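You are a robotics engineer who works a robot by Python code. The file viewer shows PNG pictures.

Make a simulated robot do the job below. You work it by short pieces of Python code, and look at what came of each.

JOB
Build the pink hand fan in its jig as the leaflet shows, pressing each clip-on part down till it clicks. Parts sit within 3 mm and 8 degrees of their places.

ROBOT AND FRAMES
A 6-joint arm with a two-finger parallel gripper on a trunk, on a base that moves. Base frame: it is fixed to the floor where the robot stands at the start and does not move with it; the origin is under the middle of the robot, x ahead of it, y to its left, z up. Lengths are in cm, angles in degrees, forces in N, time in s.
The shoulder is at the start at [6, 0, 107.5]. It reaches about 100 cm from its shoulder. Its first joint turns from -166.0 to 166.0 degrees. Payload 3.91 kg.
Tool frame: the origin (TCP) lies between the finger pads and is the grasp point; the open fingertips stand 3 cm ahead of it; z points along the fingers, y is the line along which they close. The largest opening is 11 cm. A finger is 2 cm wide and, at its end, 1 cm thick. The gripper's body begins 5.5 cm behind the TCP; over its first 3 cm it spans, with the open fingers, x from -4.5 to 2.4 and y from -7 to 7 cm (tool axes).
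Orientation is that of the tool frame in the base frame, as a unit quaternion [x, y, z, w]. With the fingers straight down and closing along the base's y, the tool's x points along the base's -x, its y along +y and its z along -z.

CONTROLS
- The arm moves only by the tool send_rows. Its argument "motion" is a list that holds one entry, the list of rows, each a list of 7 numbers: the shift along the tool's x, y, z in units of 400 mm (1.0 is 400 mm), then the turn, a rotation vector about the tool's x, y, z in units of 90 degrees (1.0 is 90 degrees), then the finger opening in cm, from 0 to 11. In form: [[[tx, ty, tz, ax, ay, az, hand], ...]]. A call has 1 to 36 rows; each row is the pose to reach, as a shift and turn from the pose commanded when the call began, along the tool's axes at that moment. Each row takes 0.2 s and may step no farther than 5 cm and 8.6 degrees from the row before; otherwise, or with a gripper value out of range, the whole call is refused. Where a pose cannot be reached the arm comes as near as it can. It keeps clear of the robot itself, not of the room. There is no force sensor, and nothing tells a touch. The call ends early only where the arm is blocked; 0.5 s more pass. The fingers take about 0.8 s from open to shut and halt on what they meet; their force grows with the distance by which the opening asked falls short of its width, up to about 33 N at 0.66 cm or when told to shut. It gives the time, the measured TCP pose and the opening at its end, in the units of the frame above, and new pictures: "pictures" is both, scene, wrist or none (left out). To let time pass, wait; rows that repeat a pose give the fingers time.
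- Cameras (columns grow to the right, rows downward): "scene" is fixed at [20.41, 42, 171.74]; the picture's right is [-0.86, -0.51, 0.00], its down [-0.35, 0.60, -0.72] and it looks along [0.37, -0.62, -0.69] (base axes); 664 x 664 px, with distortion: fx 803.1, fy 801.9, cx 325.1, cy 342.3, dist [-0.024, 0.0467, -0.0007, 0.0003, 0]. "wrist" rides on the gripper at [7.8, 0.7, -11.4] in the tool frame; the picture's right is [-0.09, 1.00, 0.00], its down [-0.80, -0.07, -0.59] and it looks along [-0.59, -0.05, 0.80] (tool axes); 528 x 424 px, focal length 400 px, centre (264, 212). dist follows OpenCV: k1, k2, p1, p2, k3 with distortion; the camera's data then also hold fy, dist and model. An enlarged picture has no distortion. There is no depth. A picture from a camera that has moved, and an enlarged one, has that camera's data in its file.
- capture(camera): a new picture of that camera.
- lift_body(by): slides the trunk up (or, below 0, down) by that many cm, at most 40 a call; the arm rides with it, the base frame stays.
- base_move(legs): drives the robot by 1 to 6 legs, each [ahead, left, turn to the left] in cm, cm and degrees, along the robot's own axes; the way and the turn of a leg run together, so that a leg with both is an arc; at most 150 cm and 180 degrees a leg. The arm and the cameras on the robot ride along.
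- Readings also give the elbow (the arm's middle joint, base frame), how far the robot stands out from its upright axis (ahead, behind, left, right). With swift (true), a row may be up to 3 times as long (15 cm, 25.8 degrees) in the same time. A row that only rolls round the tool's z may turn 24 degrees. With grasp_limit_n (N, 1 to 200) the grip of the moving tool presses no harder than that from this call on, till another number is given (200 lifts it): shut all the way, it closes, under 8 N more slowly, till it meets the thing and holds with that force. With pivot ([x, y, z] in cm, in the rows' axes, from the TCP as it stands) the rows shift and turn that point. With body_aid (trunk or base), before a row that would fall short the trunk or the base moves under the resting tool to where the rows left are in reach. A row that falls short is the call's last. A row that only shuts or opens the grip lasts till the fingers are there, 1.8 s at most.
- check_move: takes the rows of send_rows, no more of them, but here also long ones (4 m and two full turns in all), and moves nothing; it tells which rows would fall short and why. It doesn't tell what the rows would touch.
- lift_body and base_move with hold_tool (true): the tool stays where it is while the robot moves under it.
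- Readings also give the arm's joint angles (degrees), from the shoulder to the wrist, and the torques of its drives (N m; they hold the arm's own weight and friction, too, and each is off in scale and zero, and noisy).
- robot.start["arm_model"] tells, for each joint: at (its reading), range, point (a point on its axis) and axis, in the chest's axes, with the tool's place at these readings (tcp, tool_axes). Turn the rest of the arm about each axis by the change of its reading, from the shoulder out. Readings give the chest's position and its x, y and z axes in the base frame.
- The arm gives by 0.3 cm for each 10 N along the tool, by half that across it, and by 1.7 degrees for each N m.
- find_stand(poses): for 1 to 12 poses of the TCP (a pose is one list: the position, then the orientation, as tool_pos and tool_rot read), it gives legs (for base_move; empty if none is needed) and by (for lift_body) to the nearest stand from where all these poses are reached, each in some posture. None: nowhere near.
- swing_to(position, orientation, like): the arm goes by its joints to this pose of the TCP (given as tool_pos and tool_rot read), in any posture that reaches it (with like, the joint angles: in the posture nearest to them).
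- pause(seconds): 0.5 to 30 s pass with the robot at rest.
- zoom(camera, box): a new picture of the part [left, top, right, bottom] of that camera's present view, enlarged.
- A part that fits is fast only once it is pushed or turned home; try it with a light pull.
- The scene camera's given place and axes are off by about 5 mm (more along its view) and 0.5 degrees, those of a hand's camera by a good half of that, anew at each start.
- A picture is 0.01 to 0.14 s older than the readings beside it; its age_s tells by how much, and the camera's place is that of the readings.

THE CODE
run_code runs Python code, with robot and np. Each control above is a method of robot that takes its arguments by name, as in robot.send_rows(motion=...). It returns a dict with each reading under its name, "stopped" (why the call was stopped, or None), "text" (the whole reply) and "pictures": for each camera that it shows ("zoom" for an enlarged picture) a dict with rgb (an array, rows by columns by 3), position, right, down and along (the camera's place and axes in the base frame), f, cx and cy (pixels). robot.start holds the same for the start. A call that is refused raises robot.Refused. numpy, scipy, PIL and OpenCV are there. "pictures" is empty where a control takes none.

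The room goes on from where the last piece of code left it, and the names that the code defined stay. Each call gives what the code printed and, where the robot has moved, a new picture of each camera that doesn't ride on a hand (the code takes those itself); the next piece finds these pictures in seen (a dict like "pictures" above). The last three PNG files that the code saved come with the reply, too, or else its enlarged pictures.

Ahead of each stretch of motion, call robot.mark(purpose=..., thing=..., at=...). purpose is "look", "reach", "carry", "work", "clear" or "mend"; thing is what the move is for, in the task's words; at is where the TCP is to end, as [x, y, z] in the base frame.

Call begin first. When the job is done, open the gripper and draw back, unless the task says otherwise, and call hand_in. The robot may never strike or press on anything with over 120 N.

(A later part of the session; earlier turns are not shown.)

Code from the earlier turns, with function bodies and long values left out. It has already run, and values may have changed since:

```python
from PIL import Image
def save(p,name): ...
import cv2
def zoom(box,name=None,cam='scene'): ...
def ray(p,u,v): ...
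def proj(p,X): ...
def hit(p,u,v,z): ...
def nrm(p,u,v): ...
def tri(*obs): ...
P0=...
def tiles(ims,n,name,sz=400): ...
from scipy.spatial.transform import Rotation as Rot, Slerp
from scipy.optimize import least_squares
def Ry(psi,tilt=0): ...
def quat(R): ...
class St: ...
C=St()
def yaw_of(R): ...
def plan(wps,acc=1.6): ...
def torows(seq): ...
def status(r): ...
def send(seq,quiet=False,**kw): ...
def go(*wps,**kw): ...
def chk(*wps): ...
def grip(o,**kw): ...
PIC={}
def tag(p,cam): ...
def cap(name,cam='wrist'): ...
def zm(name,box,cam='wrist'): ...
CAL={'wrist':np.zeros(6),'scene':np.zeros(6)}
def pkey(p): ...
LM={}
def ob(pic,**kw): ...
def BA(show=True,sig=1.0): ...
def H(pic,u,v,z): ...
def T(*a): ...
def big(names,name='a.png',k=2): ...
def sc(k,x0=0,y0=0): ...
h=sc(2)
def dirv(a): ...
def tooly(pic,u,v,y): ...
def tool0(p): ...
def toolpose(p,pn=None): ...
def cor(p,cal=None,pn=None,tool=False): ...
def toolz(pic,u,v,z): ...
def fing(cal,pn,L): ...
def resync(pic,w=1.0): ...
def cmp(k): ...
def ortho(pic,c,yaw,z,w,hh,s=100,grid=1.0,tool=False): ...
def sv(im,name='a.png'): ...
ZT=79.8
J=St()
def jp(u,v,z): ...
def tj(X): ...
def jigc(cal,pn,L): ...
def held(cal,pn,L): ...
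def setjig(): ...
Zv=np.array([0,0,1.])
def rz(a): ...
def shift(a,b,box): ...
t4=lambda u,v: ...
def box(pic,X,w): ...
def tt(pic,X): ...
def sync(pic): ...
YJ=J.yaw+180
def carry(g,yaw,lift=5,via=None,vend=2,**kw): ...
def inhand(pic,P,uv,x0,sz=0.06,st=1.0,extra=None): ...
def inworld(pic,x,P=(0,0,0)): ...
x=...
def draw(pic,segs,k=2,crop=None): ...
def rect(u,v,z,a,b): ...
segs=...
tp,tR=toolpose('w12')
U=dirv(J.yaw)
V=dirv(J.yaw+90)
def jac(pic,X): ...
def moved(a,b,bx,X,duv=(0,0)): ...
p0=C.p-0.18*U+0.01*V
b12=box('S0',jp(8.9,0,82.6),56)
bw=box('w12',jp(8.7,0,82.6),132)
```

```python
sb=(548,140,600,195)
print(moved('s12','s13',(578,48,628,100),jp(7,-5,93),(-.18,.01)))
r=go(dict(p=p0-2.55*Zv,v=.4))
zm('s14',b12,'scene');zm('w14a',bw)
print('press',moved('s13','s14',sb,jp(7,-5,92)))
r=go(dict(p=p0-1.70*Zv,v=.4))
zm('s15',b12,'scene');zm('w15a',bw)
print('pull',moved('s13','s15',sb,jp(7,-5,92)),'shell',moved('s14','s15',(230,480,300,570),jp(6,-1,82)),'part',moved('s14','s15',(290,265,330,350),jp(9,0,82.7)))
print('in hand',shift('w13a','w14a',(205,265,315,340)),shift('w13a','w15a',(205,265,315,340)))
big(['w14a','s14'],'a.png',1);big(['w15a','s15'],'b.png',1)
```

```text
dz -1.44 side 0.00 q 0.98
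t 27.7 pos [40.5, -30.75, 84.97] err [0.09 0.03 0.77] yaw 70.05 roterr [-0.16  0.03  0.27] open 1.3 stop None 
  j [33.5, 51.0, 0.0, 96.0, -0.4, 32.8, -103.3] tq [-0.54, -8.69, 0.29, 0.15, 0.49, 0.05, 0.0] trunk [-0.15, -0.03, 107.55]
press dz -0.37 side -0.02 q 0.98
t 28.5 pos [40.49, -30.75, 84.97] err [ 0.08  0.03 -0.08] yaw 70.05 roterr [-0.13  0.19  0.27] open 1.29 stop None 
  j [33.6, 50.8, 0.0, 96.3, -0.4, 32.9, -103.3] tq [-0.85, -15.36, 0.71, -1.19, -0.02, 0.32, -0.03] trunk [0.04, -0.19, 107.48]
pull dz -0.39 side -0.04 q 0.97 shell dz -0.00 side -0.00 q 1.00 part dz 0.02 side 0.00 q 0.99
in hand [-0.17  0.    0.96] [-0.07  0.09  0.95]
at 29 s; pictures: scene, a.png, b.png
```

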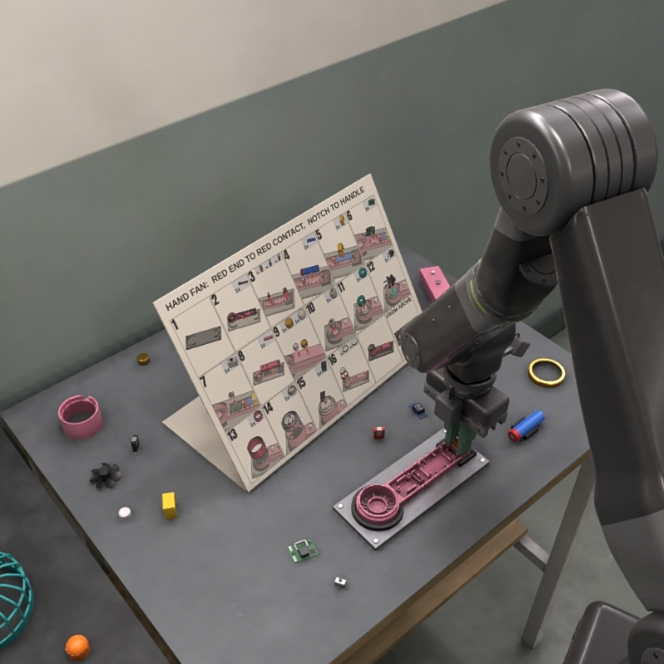

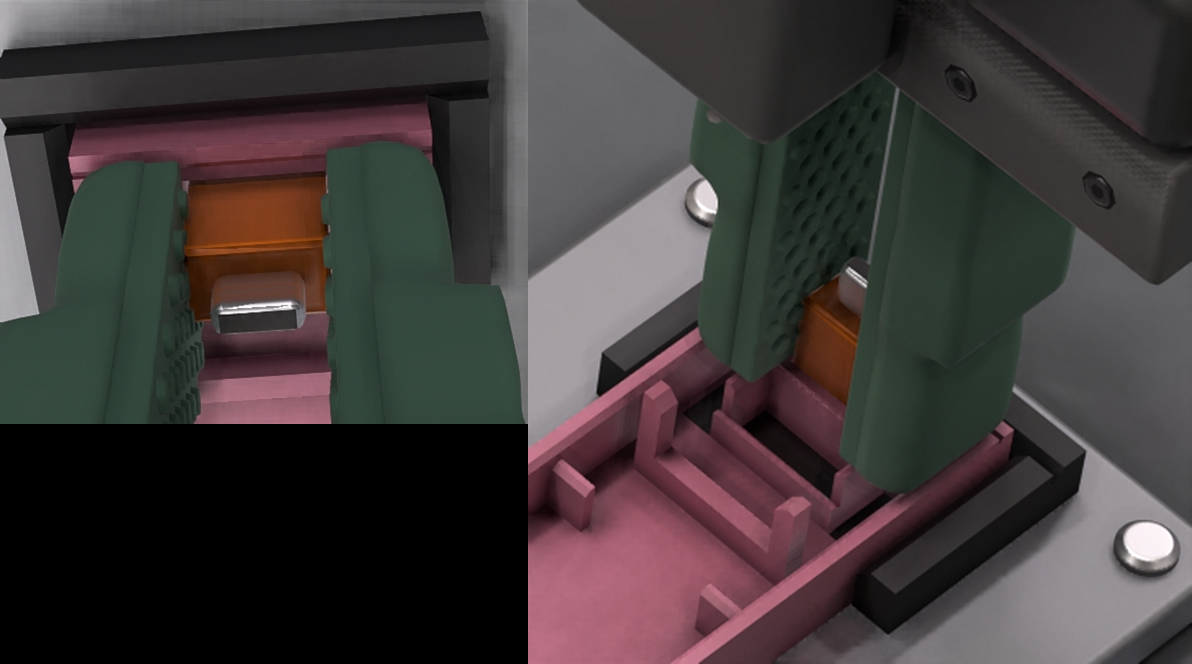

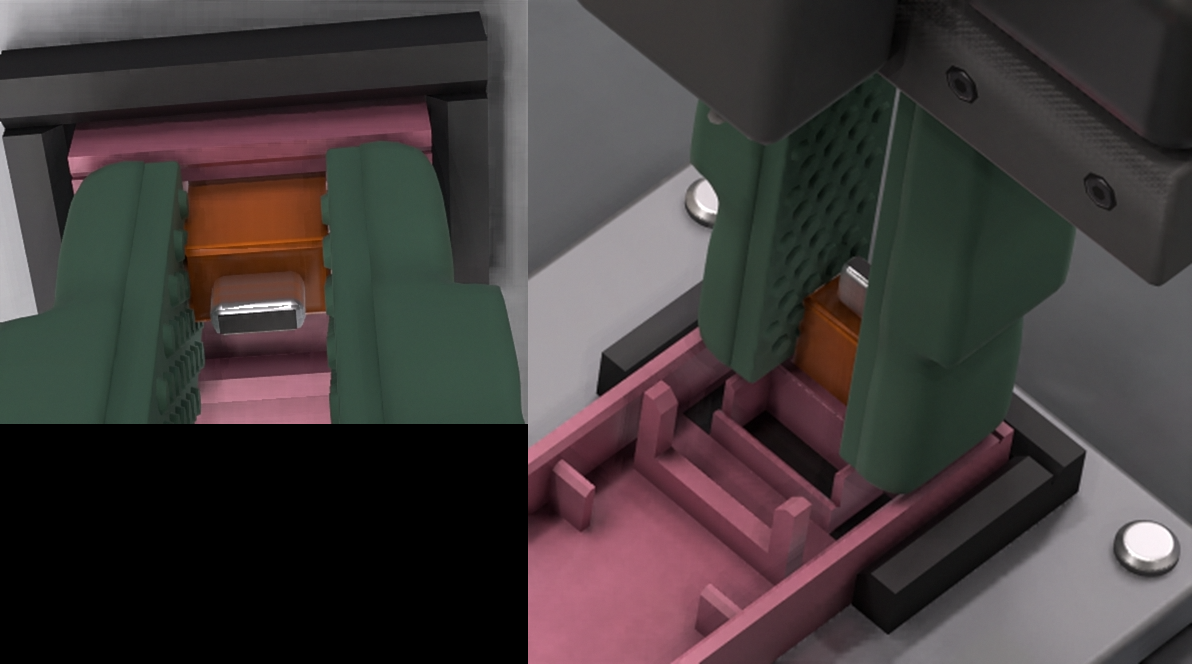

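```python
r=go(dict(p=p0-1.52*Zv,v=.4))
zm('s15',b12,'scene');zm('w15a',bw)
print('pull',moved('s13','s15',sb,jp(7,-5,92)),'shell',moved('s14','s15',(230,480,300,570),jp(6,-1,82)),'part',moved('s14','s15',(290,265,330,350),jp(9,0,82.7)))
print('in hand',shift('w13a','w15a',(205,265,315,340)))
big(['w15a','s15'],'b.png',1)
```

```text
t 29.0 pos [40.49, -30.77, 85.3] err [0.08 0.01 0.07] yaw 70.05 roterr [-0.29  0.22  0.27] open 1.29 stop None 
  j [33.4, 50.5, 0.0, 96.3, -0.7, 33.1, -102.8] tq [-2.13, -15.09, 0.34, -1.6, 0.1, 0.16, 0.09] trunk [0.02, -0.21, 107.51]
pull dz -0.22 side -0.00 q 0.98 shell dz 0.16 side -0.00 q 0.98 part dz 0.19 side -0.00 q 0.99
in hand [-0.03  0.1   0.96]
at 29 s; pictures: scene, b.png
```

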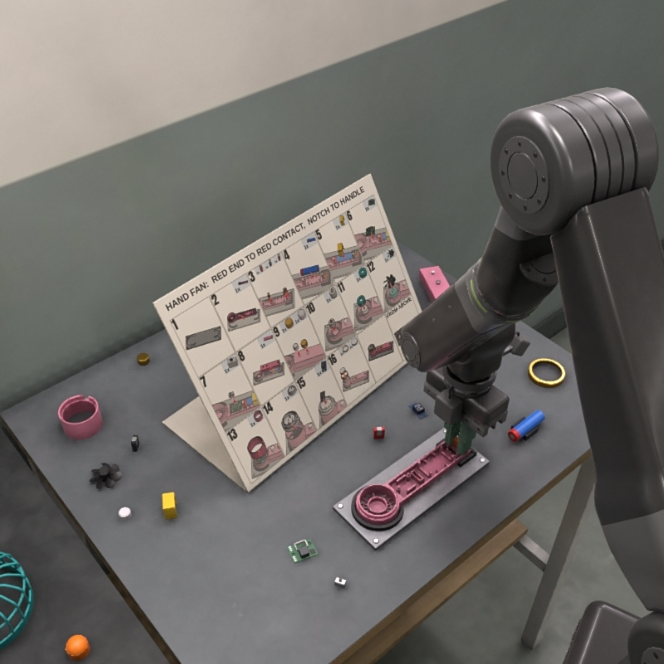

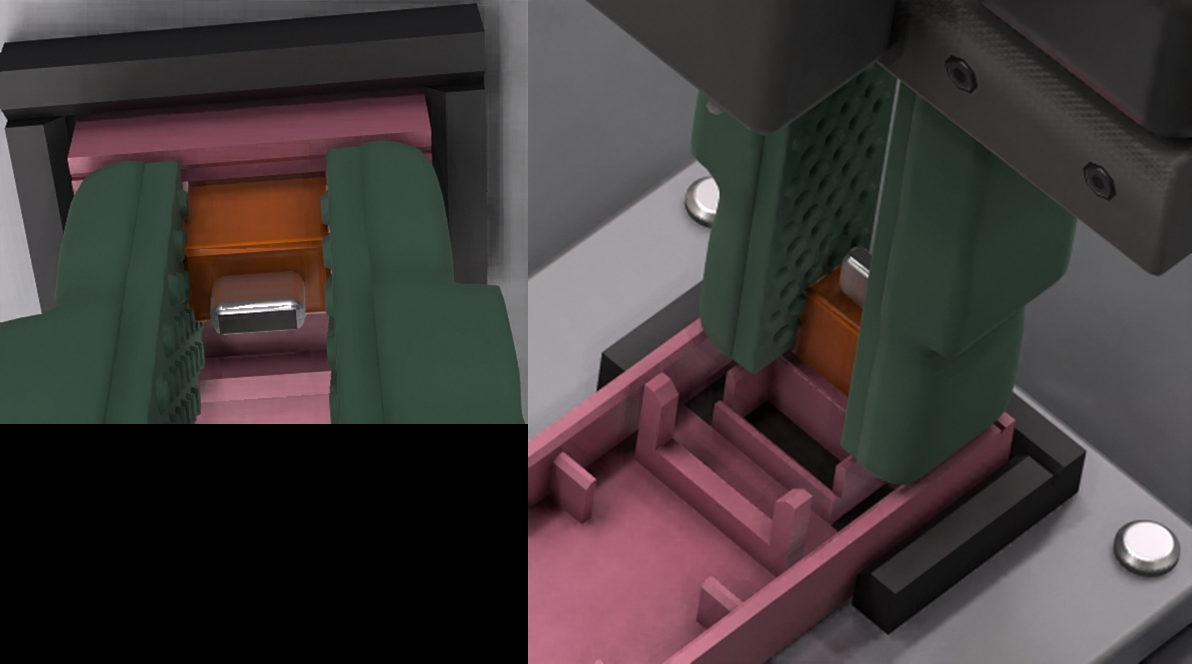

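```python
robot.mark(purpose='clear',thing='orange part',at=list(p0+7*Zv))
go(dict(p=p0-1.78*Zv,v=.5),quiet=True);grip(2.3,quiet=True)
r=go(dict(p=p0+6*Zv,o=3.0,v=3.5))
cap('w16');zm('w16a',box('w16',jp(8.3,0,81.8),110));zm('s16',b12,'scene');cap('S16','scene')
big(['w16a','s16'],'a.png',1)
n_=dirv(-19.5);t_=dirv(70.5)
def nt(X): return np.round([np.dot(X,n_),np.dot(X,t_),X[2]],1)
print('table front',nt(H('S0',0,412,ZT)),[nt(H('S16',*a,ZT)) for a in[(330,660),(560,476)]],nt(H('s1r',575,240,ZT)),nt(H('W0',148,97,ZT)))
print('right/back',nt(H('S0',635,395,ZT)),nt(H('S0',415,250,ZT)),nt(H('S0',143,341,ZT)))
print('leg foot',nt(H('S16',528,647,0)),'shelf corner',[nt(H('S16',527,530,z)) for z in(20,30,40)],'bar',[nt(H('S16',545,562,z)) for z in(20,30,40)])
print('base corner',[H('w8',460,122,z) for z in(20,30,40)],[H('w8',528,128,z) for z in(20,30,40)],[H('w8',487,0,z) for z in(20,30,40)])
bl=H('S0',250,491,ZT);br=H('S0',433,343,ZT);e=(br-bl)/np.linalg.norm(br-bl)
o,d=ray(cor('S0'),153.3,302);tl=o+d*((bl-o)@e)/(d@e);o,d=ray(cor('S0'),372,174);tr=o+d*((br-o)@e)/(d@e)
print('leaflet',bl,br,tl,tr,H('S0',163,422,ZT));print([nt(x) for x in(bl,br,tl,tr)])
for k,(u,v) in P0.items(): X=H('S0',u,v,ZT+.8);print(k,X,nt(X))
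print('wall',nt(H('S0',560,330,0)),nt(H('S0',660,268,0)))
```

```text
t 32.4 pos [40.58, -30.68, 92.69] err [ 0.17  0.1  -0.06] yaw 70.05 roterr [ 0.01 -0.41  0.27] open 2.98 stop None 
  j [33.6, 41.5, 0.0, 95.7, 0.2, 42.5, -103.8] tq [0.22, -14.01, 0.11, -3.39, -0.61, 0.07, -0.03] trunk [0.02, -0.15, 107.51]
table front [99.9 31.4 79.8] [array([37.1, 18.5, 79.8]), array([ 36. , -23.8,  79.8])] [ 36.3 -42.4  79.8] [36.9 32.3 79.8]
right/back [ 38.1 -45.4  79.8] [ 87.2 -46.2  79.8] [99.3  6.3 79.8]
leg foot [ 38.5 -40.8   0. ] shelf corner [array([ 52. , -51.8,  20. ]), array([ 48.9, -45.3,  30. ]), array([ 45.8, -38.9,  40. ])] bar [array([ 44.3, -48.4,  20. ]), array([ 41.7, -42.2,  30. ]), array([ 39.1, -35.9,  40. ])]
base corner [array([16.42, 22.3 , 20.  ]), array([19.27, 16.08, 30.  ]), array([22.13,  9.87, 40.  ])] [array([ 2.92, 30.11, 20.  ]), array([ 7.41, 22.95, 30.  ]), array([11.89, 15.79, 40.  ])] [array([ 8.16, -0.38, 20.  ]), array([12.01, -3.85, 30.  ]), array([15.86, -7.33, 40.  ])]
leaflet [ 62.93 -10.52  79.8 ] [ 53.14 -50.76  79.8 ] [ 78.05619345 -14.20005551 105.58175206] [ 67.4297365  -54.23655369 106.12512228] [ 81.53 -14.6   79.8 ]
[array([62.8, 11.1, 79.8]), array([ 67. , -30.1,  79.8]), array([ 78.3,  12.7, 105.6]), array([ 81.7, -28.6, 106.1])]
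red [ 51.86 -28.45  80.6 ] [58.4 -9.5 80.6]
black [82.16 -8.98 80.6 ] [80.4 19.  80.6]
orange [ 43.68 -47.42  80.6 ] [ 57.  -30.1  80.6]
batt [ 33.37 -40.5   80.6 ] [ 45.  -27.   80.6]
strap [70.9 -2.6 80.6] [67.7 21.2 80.6]
pcb [51.31 -5.67 80.6 ] [50.3 11.8 80.6]
switch [44.93 -4.14 80.6 ] [43.7 11.1 80.6]
knob [ 92.45 -23.41  80.6 ] [95.   8.8 80.6]
button [75.3   1.42 80.6 ] [70.5 26.5 80.6]
motor [ 46.26 -54.25  80.6 ] [ 61.7 -35.7  80.6]
imp [81.97 -2.15 80.6 ] [78.  25.3 80.6]
duct [92.88 -8.95 80.6 ] [90.5 22.6 80.6]
disp [ 48.78 -35.45  80.6 ] [ 57.8 -17.1  80.6]
ring [ 34.39 -52.69  80.6 ] [ 50.  -38.2  80.6]
wall [  98.7 -130.8    0. ] [  95.8 -182.5    0. ]
at 32 s; pictures: scene, a.png
```

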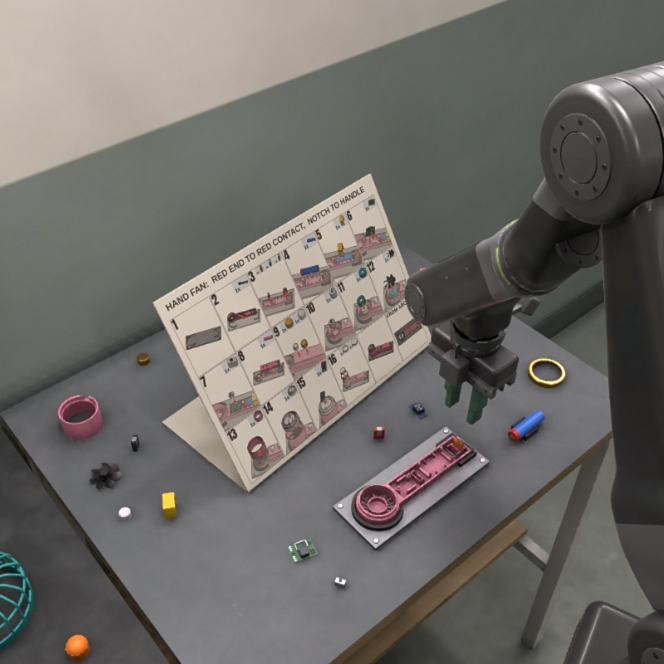

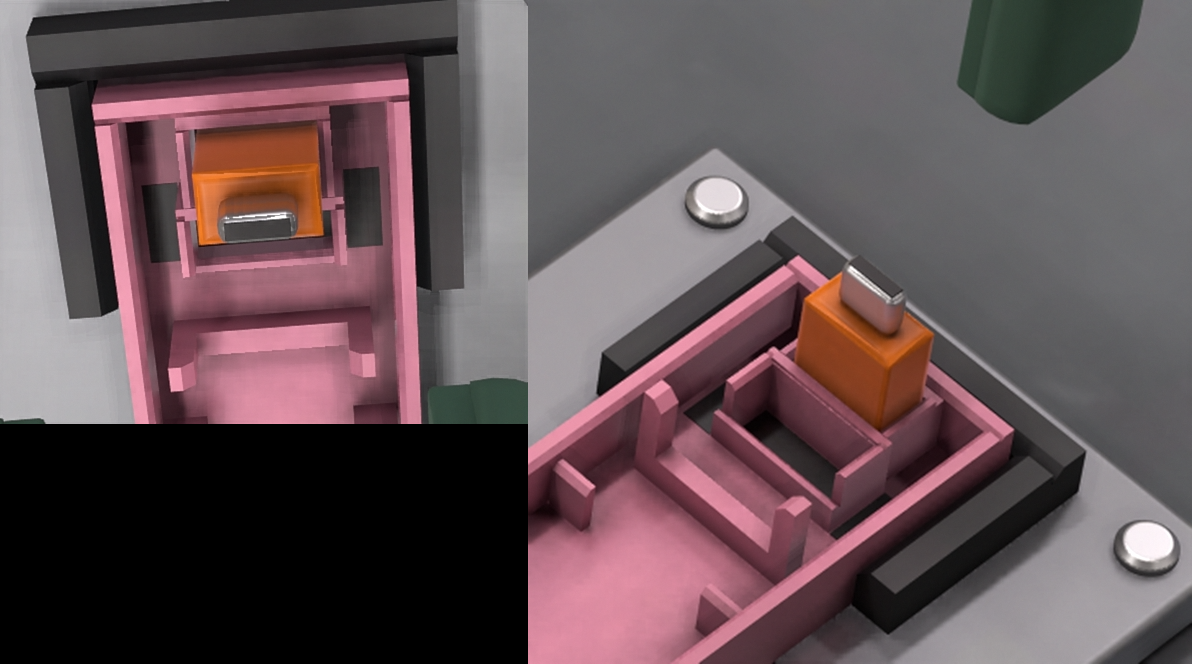

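```python
zm('w16b',[330,0,528,250]);zm('s16u',[440,440,664,664],'scene')
big(['w16','w16b'],'a.png',1);big(['s16u'],'b.png',1)
Image.fromarray(PIC['w8']['rgb'][0:250,400:528]).resize((512,1000),Image.BICUBIC).save('c.png')
print(C.last['text'])
```

```text
time_s: 32.4
tool_pos: [40.58, -30.68, 92.69]
tool_rot: [-0.574, 0.819, -0.002, 0.003]
opening: 2.98
joint angles: [33.6, 41.5, 0.0, 95.7, 0.2, 42.5, -103.8]
joint torques: [0.22, -14.01, 0.11, -3.39, -0.61, 0.07, -0.03]
elbow: [26.6, -13.69, 143.2]
joints allow a turn about the tool's z of: [270.0, -70.0]
trunk travel left (down, up): [-49.0, 5.0]
robot x, y, heading: [-0.08, 0.12, 0.4]
stands out: [50.0, 28.0, 28.0, 40.5]
chest position: [0.02, -0.15, 107.51]
chest axes: [[1.0, 0.0, -0.0009], [0.0, 1.0, 0.001], [0.0009, -0.001, 1.0]]
at 32 s; pictures: a.png, b.png, c.png
```

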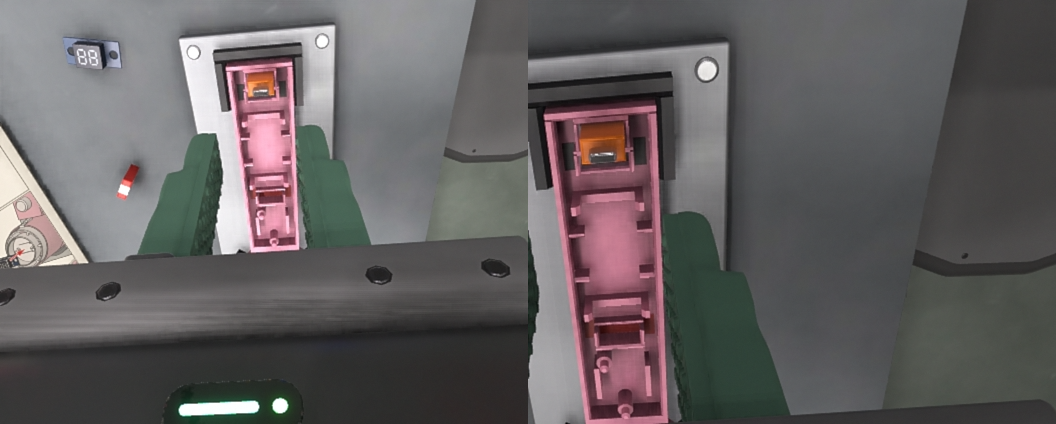

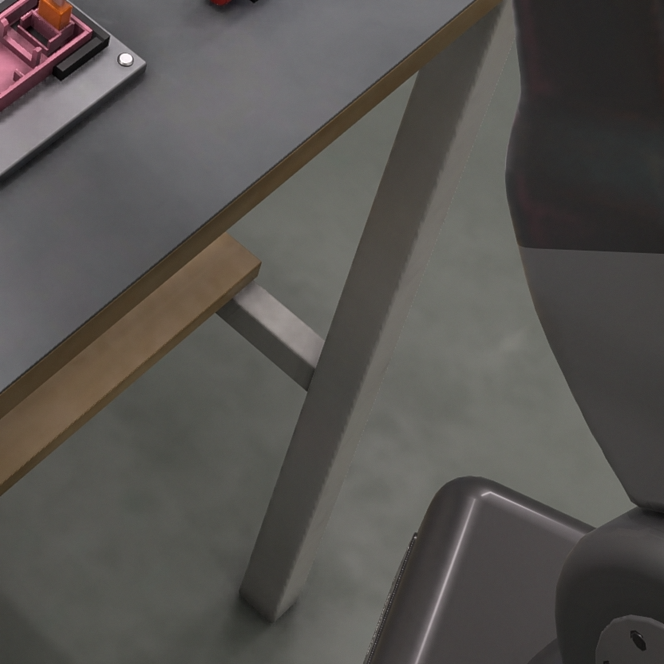

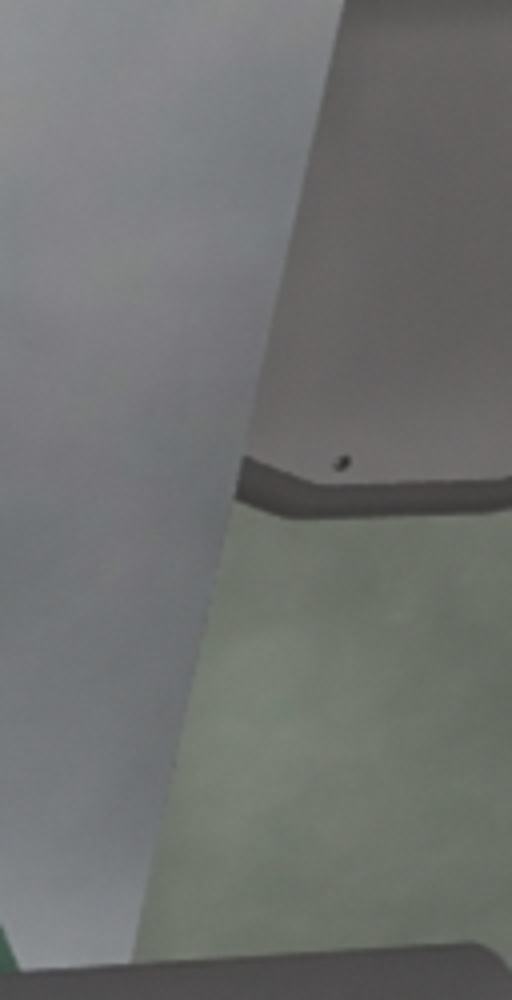

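```python
AM=robot.start['arm_model'];JI=[0,1,3,4,5,6]
AP=np.array(AM['point'])[JI];AA=np.array(AM['axis'])[JI];AA/=np.linalg.norm(AA,axis=1)[:,None];AQ=np.array(AM['at'])[JI];AR=np.array(AM['range'])[JI]
TCP0=np.array(AM['tcp']);TR0=Rot.from_matrix(np.array(AM['tool_axes']).T).as_matrix()
def fk(q,ch):
    """ch=(x,y,z,heading); returns list of (R,t) for the 6 links"""
    R=rz(ch[3]);t=np.array(ch[:3],float);out=[]
    for i in range(6):
        Ri=Rot.from_rotvec(AA[i]*np.radians(q[i]-AQ[i])).as_matrix();t=t+R@(AP[i]-Ri@AP[i]);R=R@Ri;out.append((R,t))
    return out
def ik(p,R,ch,q0=None):
    if q0 is None:
        hd=np.degrees(np.arctan2(p[1]-ch[1],p[0]-ch[0]))-ch[3]+8;q0=[-hd,50,80,0,50,(hd+ch[3]-yaw_of(R)+180)%360-180]
    def f(q):
        Rl,t=fk(q,ch)[-1];return np.r_[Rl@TCP0+t-p,20*Rot.from_matrix(Rl@TR0@R.T).as_rotvec()]
    s=least_squares(f,np.clip(q0,AR[:,0]+.1,AR[:,1]-.1),bounds=(AR[:,0],AR[:,1]));return s.x,np.linalg.norm(s.fun)
Lx=AA[1];Fx=AA[3];Wc=AP[4];El=AP[2]
def tl_(x,y,z): return TCP0+TR0@np.array([x,y,z])
CAPS=[(1,AP[1]+Lx*7,El+Lx*7,6.0),(2,El+Lx*7,El-Lx*7,7.0),(2,El-Lx*6.5,Wc-Fx*22,5.5),(3,Wc-Fx*24,Wc-Fx*17,5.3),(3,Wc-Fx*15+Lx*4.5,Wc+Lx*6.5,4.3),(4,Wc+Zv*1.5,Wc-Zv*7,4.6),(5,tl_(0,-4.7,-8),tl_(0,4.7,-8),3.2),(5,tl_(-2.5,0,-8.5),tl_(-2.5,0,-10),2.8),(5,tl_(8.3,.7,-12.4),tl_(4,0,-13),2.2)]
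def spheres(q,ch):
    F=fk(q,ch);out=[]
    for l,a,b,r_ in CAPS:
        for s in np.linspace(0,1,max(2,int(np.linalg.norm(b-a)/1.5))): out.append(np.r_[F[l][0]@(a+(b-a)*s)+F[l][1],r_,l])
    return np.array(out)
def over(pic,q,ch):
    c=cor(pic);im=PIC[pic]['rgb'].copy();m=np.zeros(im.shape[:2],np.uint8)
    for s in spheres(q,ch):
        d=(s[:3]-c['position'])@c['along'];cv2.circle(m,tuple(np.int32(proj(c,s[:3])[0]).tolist()),int(c['f']*s[3]/d),255,-1)
    cv2.drawContours(im,cv2.findContours(m,cv2.RETR_LIST,cv2.CHAIN_APPROX_NONE)[0],-1,(0,255,0),1);return im
sv(np.hstack([over('S16',np.array(C.last['joint angles'])[JI],[0.1,-.1,107.5,0]),over('S0',AQ,[.1,.1,107.6,0]),over('s1g',[-17.5,28.8,99.2,.3,51.6,27.4],[.2,-.1,107.6,0])]))
t4=lambda u,v:(u*1.66,v*1.66)
a=[H('z_black',*t4(*uv),ZT+2.05) for uv in[(186,132),(223,135),(197,208),(160,207)]];print(a);d=a[0]+a[1]-a[2]-a[3];print(np.mean(a,0),np.degrees(np.arctan2(d[1],d[0])))
print([H('s16u',468,478,z) for z in(80,85,89)],[H('s16u',365,660,z) for z in(75,80,85,89)])
```

```text
[array([82.4 , -9.25, 81.85]), array([81.85, -9.49, 81.85]), array([81.25, -8.13, 81.85]), array([81.76, -7.86, 81.85])]
[81.815  -8.6825 81.85  ] -65.7289537686504
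[array([ 15.81, -17.89,  80.  ]), array([ 16.02, -14.63,  85.  ]), array([ 16.19, -12.03,  89.  ])] [array([ 16.98, -10.83,  75.  ]), array([17.13, -8.11, 80.  ]), array([17.27, -5.38, 85.  ]), array([17.39, -3.2 , 89.  ])]
at 32 s; pictures: a.png
```

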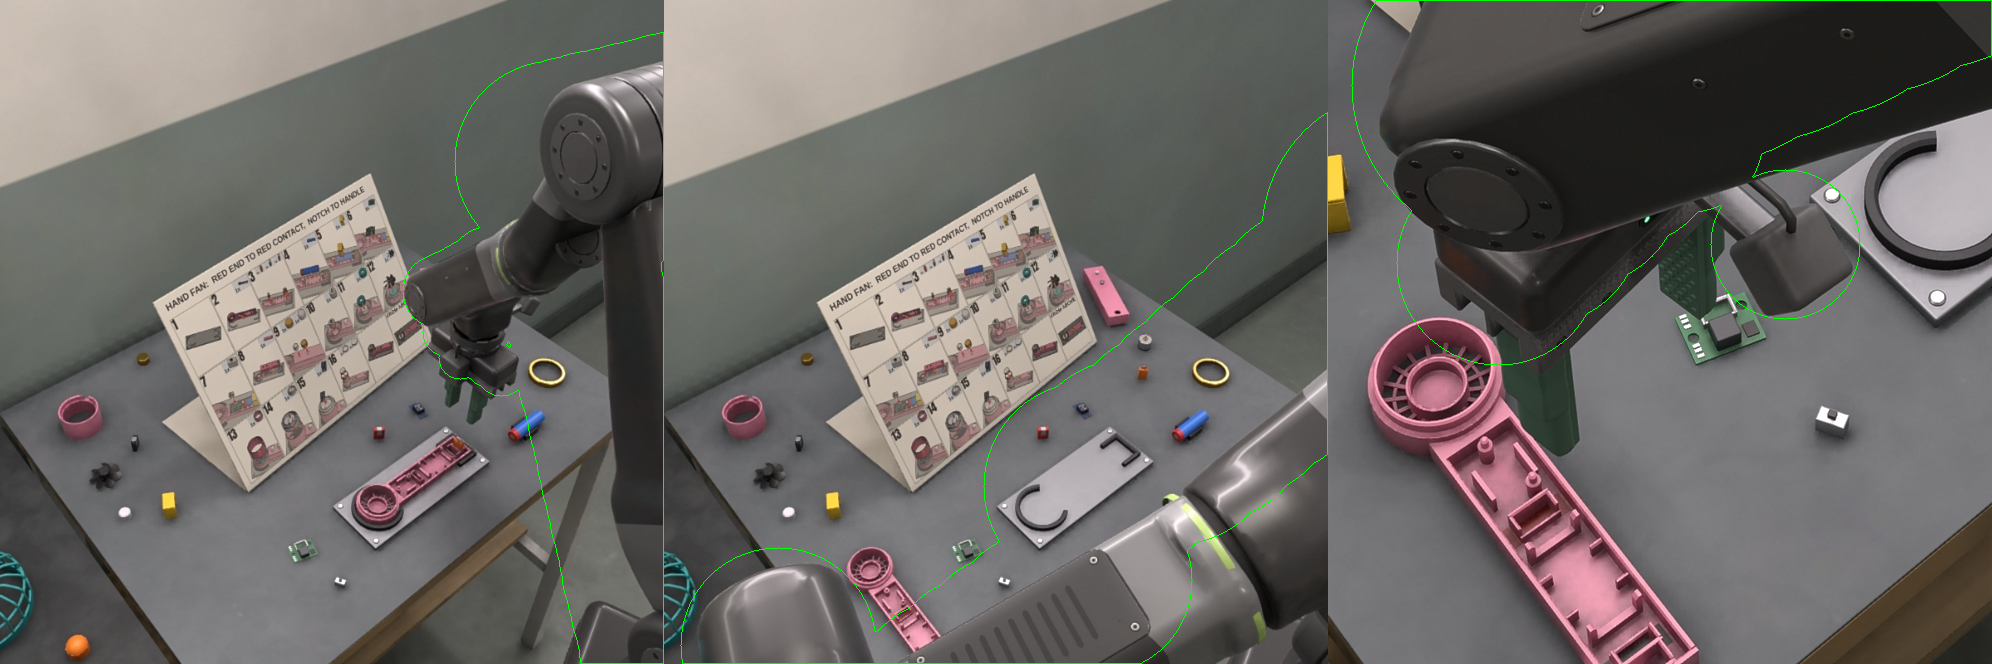

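```python
Wf=Wc+Lx*6.5
CAPS=[(1,AP[1]+Lx*0,El+Lx*0,4.8),(2,El+Lx*4,El-Lx*4,5.2),(2,El,Wf-Fx*24,4.6),(3,Wf-Fx*24,Wf-Fx*18,4.3),(3,Wf-Fx*15,Wf,4.0),(4,Wc+Zv*1.5,Wc-Zv*7,4.3),(4,Wc,Wc+Lx*3,4.2),(5,tl_(0,-5,-8),tl_(0,5,-8),3.3),(5,tl_(-2.5,0,-8.5),tl_(-2.5,0,-10),2.8),(5,tl_(8.3,.7,-12.4),tl_(4,0,-13),2.2)]
sv(np.hstack([over('S16',np.array(C.last['joint angles'])[JI],[0.1,-.1,107.5,0]),over('S0',AQ,[.1,.1,107.6,0])]))
LA=(tl-bl)/np.linalg.norm(tl-bl);LB=(br-bl)/np.linalg.norm(br-bl);LH=np.linalg.norm(tl-bl)+.3;LW=np.linalg.norm(br-bl)
def dleaf(X):
    d=X-bl;return np.linalg.norm(d-np.clip(d@LA,0,LH)[:,None]*LA-np.clip(d@LB,0,LW)[:,None]*LB,axis=1)
def clear(p,R,ch):
    q,e=ik(np.array(p,float),R,ch);S=spheres(q,ch);d=dleaf(S[:,:3])-S[:,3];i=d.argmin()
    return 'err %.1f j3 %.0f j5 %.0f j6 %.0f leaflet %.1f (link %d) wall %.1f'%(e,q[2],q[4],q[5],d[i],S[i,4],(100-S[:,:3]@n_-S[:,3]).min())
def wn(n,t,z): X=n*n_+t*t_;X[2]=z;return X
for st in[(12,0),(15,0),(15,-5),(12,8)]:
  for zc in(107.5,112.3):
    ch=list(wn(*st,zc))+[-19.5];print(st,zc)
    for k,p,R in[('black',[81.8,-8.7,84.2],Ry(24)),('black8',[81.8,-8.7,84.2],Ry(24,-8)),('knob',[92.4,-23.4,83.2],Ry(-20)),('duct',[92.9,-9,85],Ry(-20)),('cover',[57,-58,84],Ry(-45)),('jig',jp(-6.7,0,86),Ry(YJ))]: print('   ',k,clear(p,R,ch))
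print(Ry(24,-8)[:,2])
```

```text
(12, 0) 107.5
    black err 0.0 j3 57 j5 56 j6 -21 leaflet -0.4 (link 5) wall 13.2
    black8 err 0.0 j3 51 j5 67 j6 -18 leaflet 0.9 (link 5) wall 12.4
    knob err 0.0 j3 14 j5 80 j6 12 leaflet -3.2 (link 3) wall -0.2
    duct err 0.0 j3 21 j5 77 j6 23 leaflet 7.5 (link 3) wall 4.1
    cover err 0.0 j3 56 j5 57 j6 -2 leaflet -1.4 (link 5) wall 19.9
    jig err 0.0 j3 122 j5 15 j6 -77 leaflet 12.9 (link 5) wall 43.1
(12, 0) 112.3
    black err 0.0 j3 56 j5 52 j6 -21 leaflet -0.4 (link 5) wall 13.2
    black8 err 0.0 j3 50 j5 63 j6 -18 leaflet 0.9 (link 5) wall 12.4
    knob err 0.0 j3 11 j5 78 j6 12 leaflet -2.7 (link 3) wall -0.2
    duct err 0.0 j3 20 j5 74 j6 23 leaflet 7.7 (link 3) wall 4.1
    cover err 0.0 j3 55 j5 53 j6 -2 leaflet -1.4 (link 5) wall 19.9
    jig err 0.0 j3 122 j5 7 j6 -76 leaflet 12.9 (link 5) wall 43.1
(15, 0) 107.5
    black err 0.0 j3 64 j5 52 j6 -19 leaflet -0.4 (link 5) wall 13.2
    black8 err 0.0 j3 58 j5 63 j6 -17 leaflet 0.9 (link 5) wall 12.4
    knob err 0.0 j3 28 j5 72 j6 12 leaflet -1.2 (link 3) wall -0.2
    duct err 0.0 j3 33 j5 70 j6 24 leaflet 7.8 (link 3) wall 4.1
    cover err 0.0 j3 62 j5 53 j6 -3 leaflet -1.4 (link 5) wall 19.8
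    jig err 0.0 j3 127 j5 11 j6 -75 leaflet 12.9 (link 5) wall 43.1
(15, 0) 112.3
    black err 0.0 j3 63 j5 48 j6 -19 leaflet -0.4 (link 5) wall 13.2
    black8 err 0.0 j3 57 j5 59 j6 -17 leaflet 0.9 (link 5) wall 12.4
    knob err 0.0 j3 26 j5 69 j6 12 leaflet -0.5 (link 3) wall -0.2
    duct err 0.0 j3 32 j5 67 j6 24 leaflet 8.1 (link 3) wall 4.1
    cover err 0.0 j3 61 j5 49 j6 -3 leaflet -1.4 (link 5) wall 19.8
    jig err 0.0 j3 127 j5 1 j6 -72 leaflet 12.9 (link 5) wall 42.8
(15, -5) 107.5
    black err 0.0 j3 60 j5 54 j6 -15 leaflet -0.4 (link 5) wall 13.2
    black8 err 0.0 j3 54 j5 65 j6 -14 leaflet 0.9 (link 5) wall 12.4
    knob err 0.0 j3 25 j5 74 j6 16 leaflet -1.8 (link 3) wall -0.2
    duct err 0.0 j3 26 j5 74 j6 27 leaflet 6.6 (link 3) wall 4.1
    cover err 0.0 j3 68 j5 50 j6 1 leaflet -1.4 (link 5) wall 20.3
    jig err 0.0 j3 127 j5 11 j6 -65 leaflet 12.9 (link 5) wall 43.1
(15, -5) 112.3
    black err 0.0 j3 59 j5 51 j6 -15 leaflet -0.4 (link 5) wall 13.2
    black8 err 0.0 j3 53 j5 62 j6 -13 leaflet 0.9 (link 5) wall 12.4
    knob err 0.0 j3 23 j5 71 j6 16 leaflet -1.1 (link 3) wall -0.2
    duct err 0.0 j3 25 j5 71 j6 27 leaflet 6.9 (link 3) wall 4.1
    cover err 0.0 j3 67 j5 46 j6 1 leaflet -1.4 (link 5) wall 20.3
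    jig err 0.0 j3 126 j5 2 j6 -64 leaflet 12.9 (link 5) wall 43.1
(12, 8) 107.5
    black err 0.0 j3 62 j5 53 j6 -27 leaflet -0.4 (link 5) wall 13.2
    black8 err 0.0 j3 56 j5 63 j6 -24 leaflet 0.9 (link 5) wall 12.4
    knob err 0.0 j3 16 j5 78 j6 6 leaflet -2.1 (link 3) wall -0.2
    duct err 0.0 j3 30 j5 72 j6 17 leaflet 9.2 (link 3) wall 4.1
    cover err 0.0 j3 43 j5 64 j6 -7 leaflet -1.4 (link 5) wall 19.4
    jig err 0.0 j3 121 j5 16 j6 -92 leaflet 12.9 (link 5) wall 43.1
(12, 8) 112.3
    black err 0.0 j3 61 j5 49 j6 -27 leaflet -0.4 (link 5) wall 13.2
    black8 err 0.0 j3 55 j5 59 j6 -24 leaflet 0.9 (link 5) wall 12.4
    knob err 0.0 j3 14 j5 76 j6 6 leaflet -1.7 (link 3) wall -0.2
    duct err 0.0 j3 29 j5 69 j6 17 leaflet 9.4 (link 3) wall 4.1
    cover err 0.0 j3 41 j5 61 j6 -7 leaflet -1.4 (link 5) wall 19.4
    jig err 0.0 j3 120 j5 8 j6 -92 leaflet 12.9 (link 5) wall 43.1
[-0.12714095 -0.0566068  -0.99026807]
at 32 s; pictures: a.png
```

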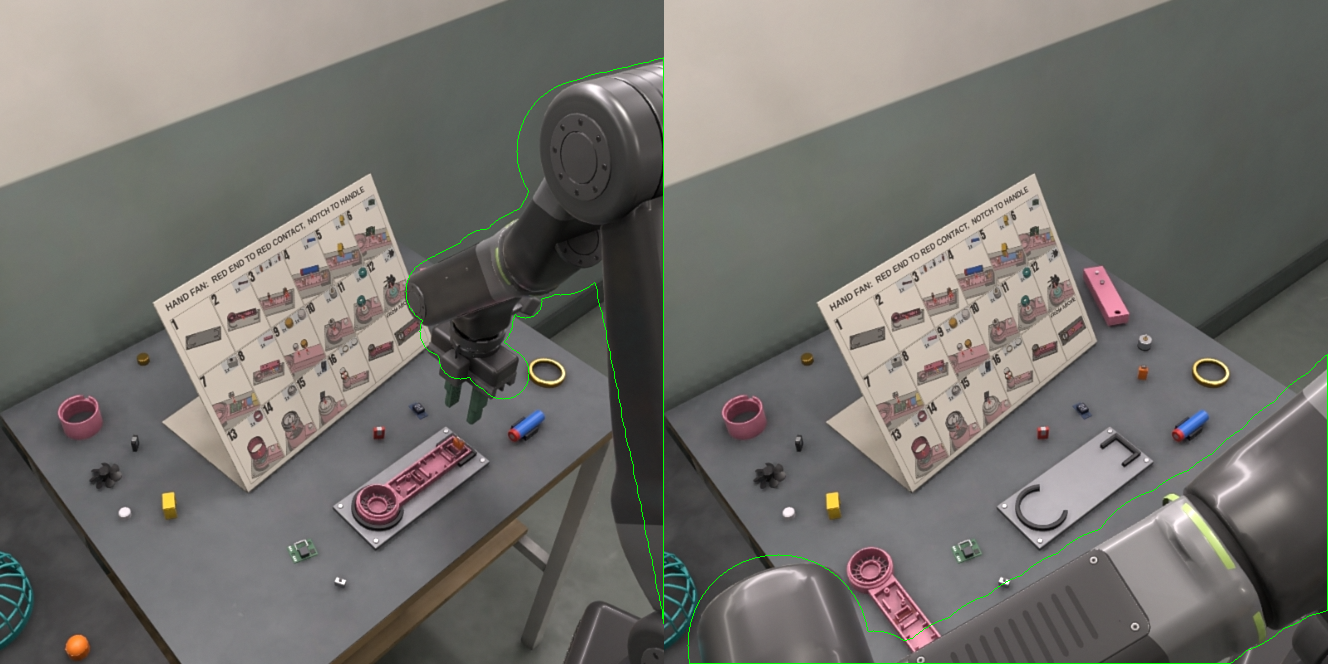

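```python
zm('w16d',box('w16',H('S0',418,409,80.5),88));zm('w16j',[170,10,350,154])
robot.mark(purpose='reach',thing='black contact',at=[43.7,-42,92.7])
r=robot.base_move(legs=[[12.5,-0.5,-15]]);C.last=r;print(r['text'])
C.p=np.array(r['tool_pos'],float);C.R=Ry(yaw_of(Rot.from_quat(r['tool_rot']).as_matrix()))
print({k:v for k,v in r['pictures']['scene'].items() if k!='rgb'})
cap('w17');big(['w17','w16d','w16j'],'a.png',1)
```

```text
time_s: 34.0
tool_pos: [43.65, -42.08, 92.65]
tool_rot: [-0.463, 0.886, 0.0, 0.002]
opening: 2.98
joint angles: [33.6, 41.5, 0.0, 95.5, 0.1, 42.9, -103.7]
joint torques: [0.3, -13.63, 0.25, -2.97, -0.68, -0.05, 0.05]
elbow: [34.64, -22.11, 143.27]
trunk travel left (down, up): [-49.0, 5.0]
robot x, y, heading: [12.03, -2.16, -15.0]
stands out: [50.1, 28.0, 28.0, 40.5]
chest position: [12.57, -2.17, 107.51]
chest axes: [[0.9668, -0.2556, -0.001], [0.2556, 0.9668, 0.0011], [0.0007, -0.0013, 1.0]]
{'position': array([ 20.41,  42.  , 171.74]), 'right': array([-0.8614, -0.5079,  0.    ]), 'down': array([-0.3527,  0.5982, -0.7196]), 'along': array([ 0.3654, -0.6198, -0.6944]), 'f': 803.1, 'cx': 325.1, 'cy': 342.3, 'fy': 801.9, 'dist': array([-0.024 ,  0.0467, -0.0007,  0.0003,  0.    ]), 'model': 'radial', 'age_s': 0.054}
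at 34 s; pictures: scene, a.png
```

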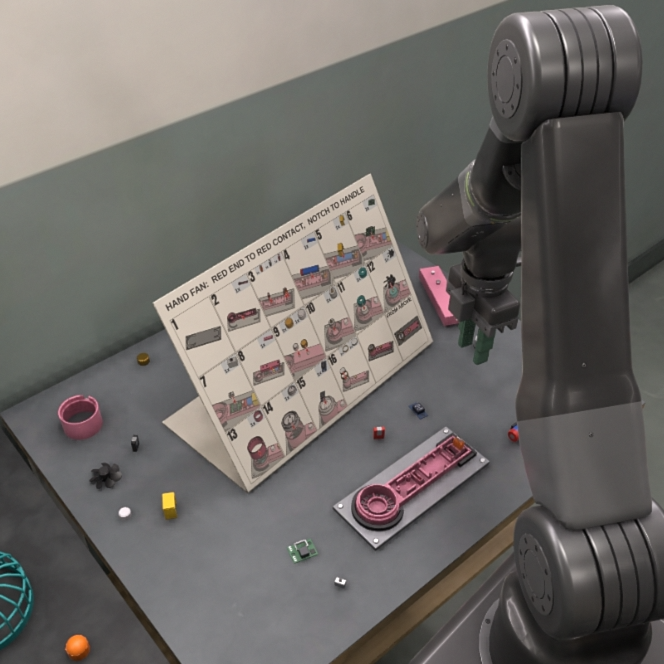

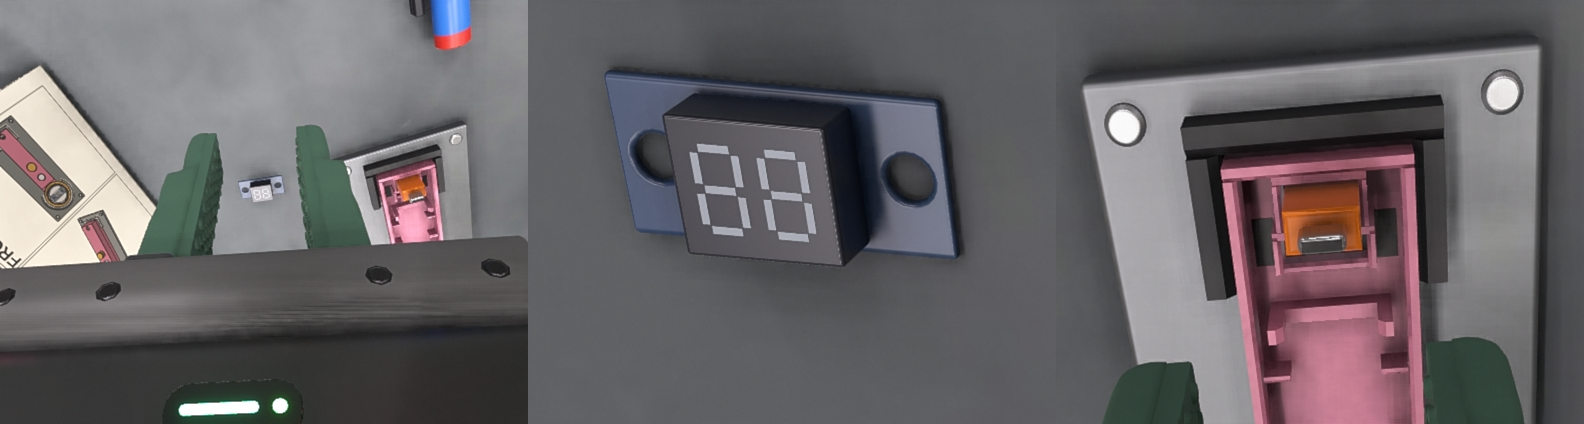

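```python
ob('w16j',jC=(69,125.5),jD=(445.5,92));ob('w16d',dh1=(381.5,178),dc1=(135,115),dc2=(294,128),dc3=(314,265),dc4=(160,253))
ob('z_disp',dh1=(405,432),dc1=(350,232),dc2=(436,323),dc3=(332,373),dc4=(246,278))
ob('s12',jC=(188,196))
import time;t0=time.time();BA(False);print(time.time()-t0,CAL);setjig()
zm('w17d',box('w17',LM['dh1'],88));zm('w17j',[350,105,482,211])
def mark(pic,names,k=1):
    im=cv2.resize(PIC[pic]['rgb'],None,fx=k,fy=k,interpolation=cv2.INTER_CUBIC);c=cor(pic)
    for n in names:
        X=LM[n] if isinstance(n,str) else n
        u,v=(proj(c,X)[0]+.5)*k-.5
        if abs(u)<5000 and abs(v)<5000: cv2.drawMarker(im,(int(round(u)),int(round(v))),(0,255,0),cv2.MARKER_CROSS,7,1)
    return im
sv(np.hstack([mark('w17d',['dh1','dc1','dc2','dc3','dc4']),mark('w17j',['jD','JeL','JeR','JbL','JaR'])]))
print(np.round(proj(cor('w17d'),[LM[n] for n in['dh1','dc1','dc2','dc3','dc4']])).tolist(),proj(cor('w17j'),LM['jD']))
```

```text
9.643411636352539 {'wrist': array([-0.16319157,  0.19206308, -0.00091307, -0.19717844,  0.07735011,
       -0.08381827]), 'scene': array([ 3.73952598e-01,  3.01752839e-04, -8.05834356e-01,  5.36396132e-01,
        2.21377620e-01,  6.45531050e-01])}
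jig [ 43.48 -22.53  80.74] -110.14 20.691591439519158
[[267.0, 213.0], [96.0, 230.0], [220.0, 212.0], [236.0, 300.0], [116.0, 318.0]] [[421.05969351 143.15785221]]
at 34 s; pictures: a.png
```

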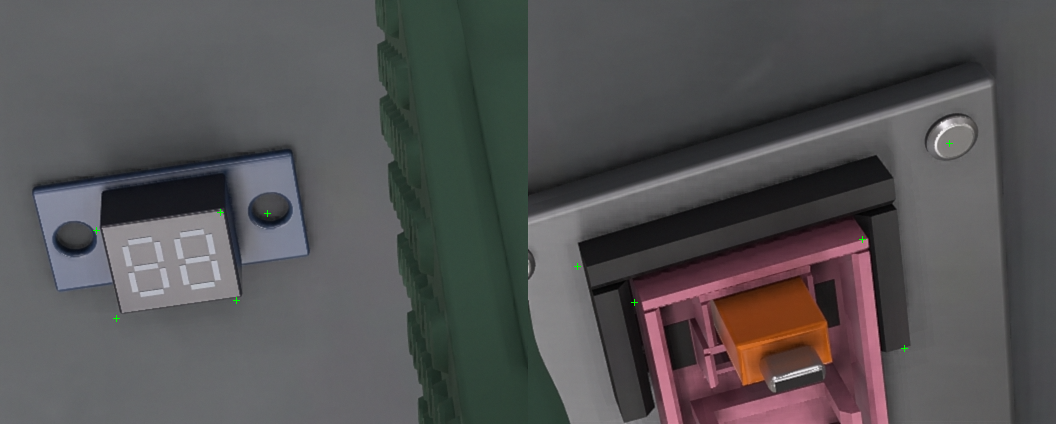

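```python
def chest(): r=C.last;a=r['chest axes'];return list(r['chest position'])+[np.degrees(np.arctan2(a[0][1],a[0][0]))]
print(chest())
def pathclear(*wps,ch=None):
    ch=chest() if ch is None else ch;q=np.array(C.last['joint angles'])[JI];best=(99,);wall=99;em=0;qs=[]
    for i,(p,R,o) in enumerate(plan(list(wps))):
        q,e=ik(p,R,ch,q);S=spheres(q,ch);tip=np.array([np.r_[p+R@[0,y,z],1.2,6] for y in(-o/2-.5,o/2+.5) for z in(2,-1,-4)]);S=np.vstack([S,tip]);d=dleaf(S[:,:3])-S[:,3];k=d.argmin();em=max(em,e);qs.append(q)
        if d[k]<best[0]: best=(round(d[k],1),'row',i,'link',S[k,4])
        wall=min(wall,(100-S[:,:3]@n_-S[:,3]).min())
    print('rows',i+1,'leaflet',best,'wall %.1f ikerr %.2f'%(wall,em),'qmin',np.round(np.min(qs,0)),'qmax',np.round(np.max(qs,0)))
wps=[dict(p=wn(58,-5,114),yaw=-35,r=10),dict(p=wn(83,20,121),yaw=-118)]
pathclear(*wps);chk(*wps)
```

```text
[12.57, -2.17, 107.51, np.float64(-14.808886389190958)]
rows 25 leaflet (np.float64(9.8), 'row', 19, 'link', np.float64(6.0)) wall 8.8 ikerr 0.00 qmin [ -16.   18.   26.   -0.   43. -101.] qmax [ 33.  51.  98.  -0. 103. 119.]
every row is in reach
at 34 s; pictures: scene
```

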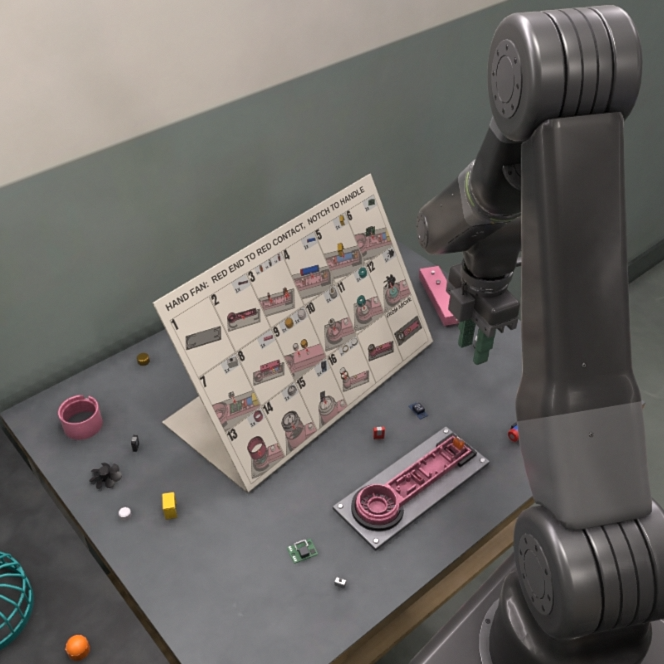

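```python
wps=[dict(p=wn(58,-5,114),yaw=-35,r=10,o=7),dict(p=wn(83,19,121),yaw=-115,o=10)]
robot.mark(purpose='reach',thing='black contact',at=list(wn(83,19,121)))
r=go(*wps);cap('w18');big(['w18'],'a.png',2)
```

```text
t 40.4 pos [84.48, -9.83, 121.11] err [-0.1  -0.03  0.11] yaw -114.91 roterr [ 0.06 -0.1   0.09] open 10.0 stop None 
  j [-15.0, 50.0, 0.0, 27.6, 0.0, 102.1, 115.1] tq [0.43, -18.59, 0.09, -6.55, -0.76, 0.01, -0.09] trunk [12.66, -1.98, 107.56]
at 40 s; pictures: scene, a.png
```

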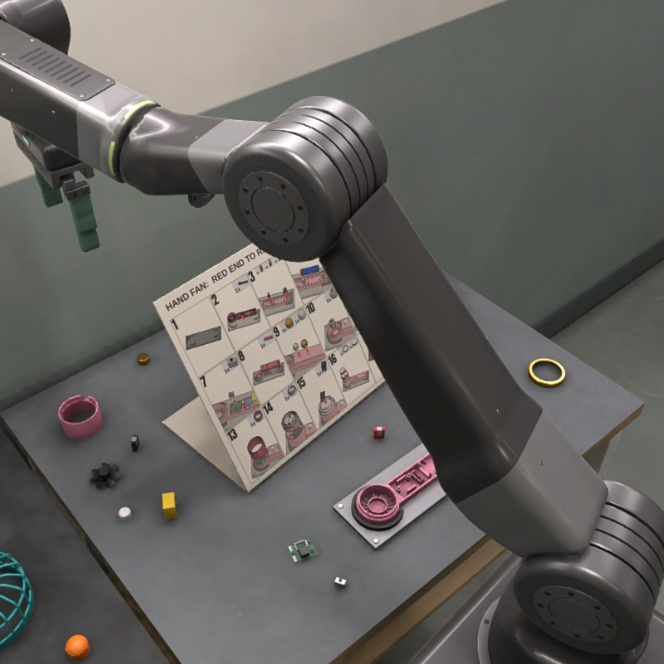

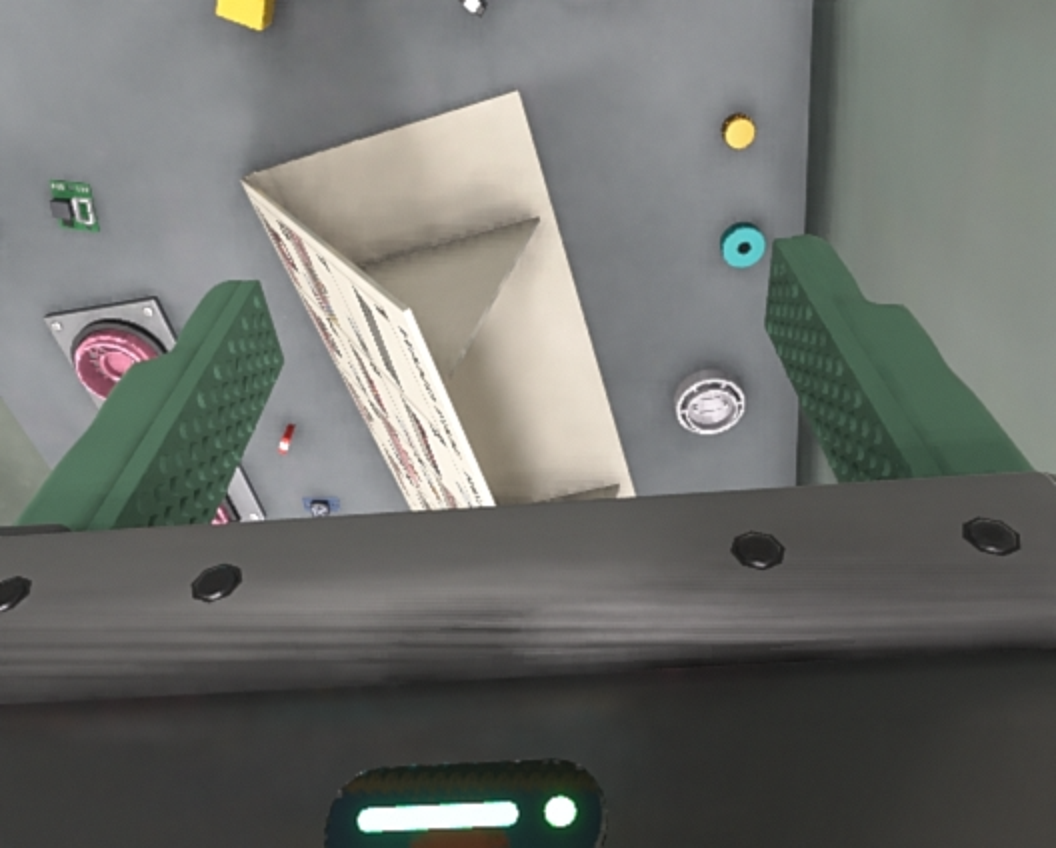

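```python
zm('w18k',[325,45,413,116]);zm('w18t',[325,88,413,159]);zm('w18h',[311,166,399,237]);zm('w18l',[110,35,300,188]);zm('w18e',[290,130,430,243]);zm('w18p',[10,75,98,146])
tiles([PIC[k]['rgb'] for k in('w18k','w18t','w18h','w18l','w18e','w18p')],3,'a.png',528)
for k,uv,z in[('knob',(740,133),81),('teal',(743,248),81.3),('hub',(710,407),81.5),('black',(471,5),81.8),('edge',(812,20),ZT),('edge',(799,460),ZT),('foot',(518,92),ZT),('bl',(243,180),ZT),('foot2',(635,495),ZT)]: X=H('w18',*h(*uv),z);print(k,X,nt(X))
print(T('w18',h(409,312),'S0',(153.3,302)),tl)
```

```text
knob [ 92.42 -23.3   81.  ] [94.9  8.9 81. ]
teal [ 89.79 -30.59  81.3 ] [94.9  1.1 81.3]
hub [ 82.78 -41.79  81.5 ] [ 92.  -11.8  81.5]
black [81.68 -8.64 81.8 ] [79.9 19.1 81.8]
edge [ 98.63 -19.65  79.8 ] [99.5 14.4 79.8]
edge [ 87.04 -51.98  79.8 ] [ 99.4 -19.9  79.8]
foot [ 81.35 -14.45  79.8 ] [81.5 13.5 79.8]
bl [ 62.6  -10.14  79.8 ] [62.4 11.3 79.8]
foot2 [ 73.28 -48.63  79.8 ] [ 85.3 -21.4  79.8]
(array([ 77.48, -13.57, 106.28]), [0.04, 0.04]) [ 78.05619345 -14.20005551 105.58175206]
at 40 s; pictures: a.png
```

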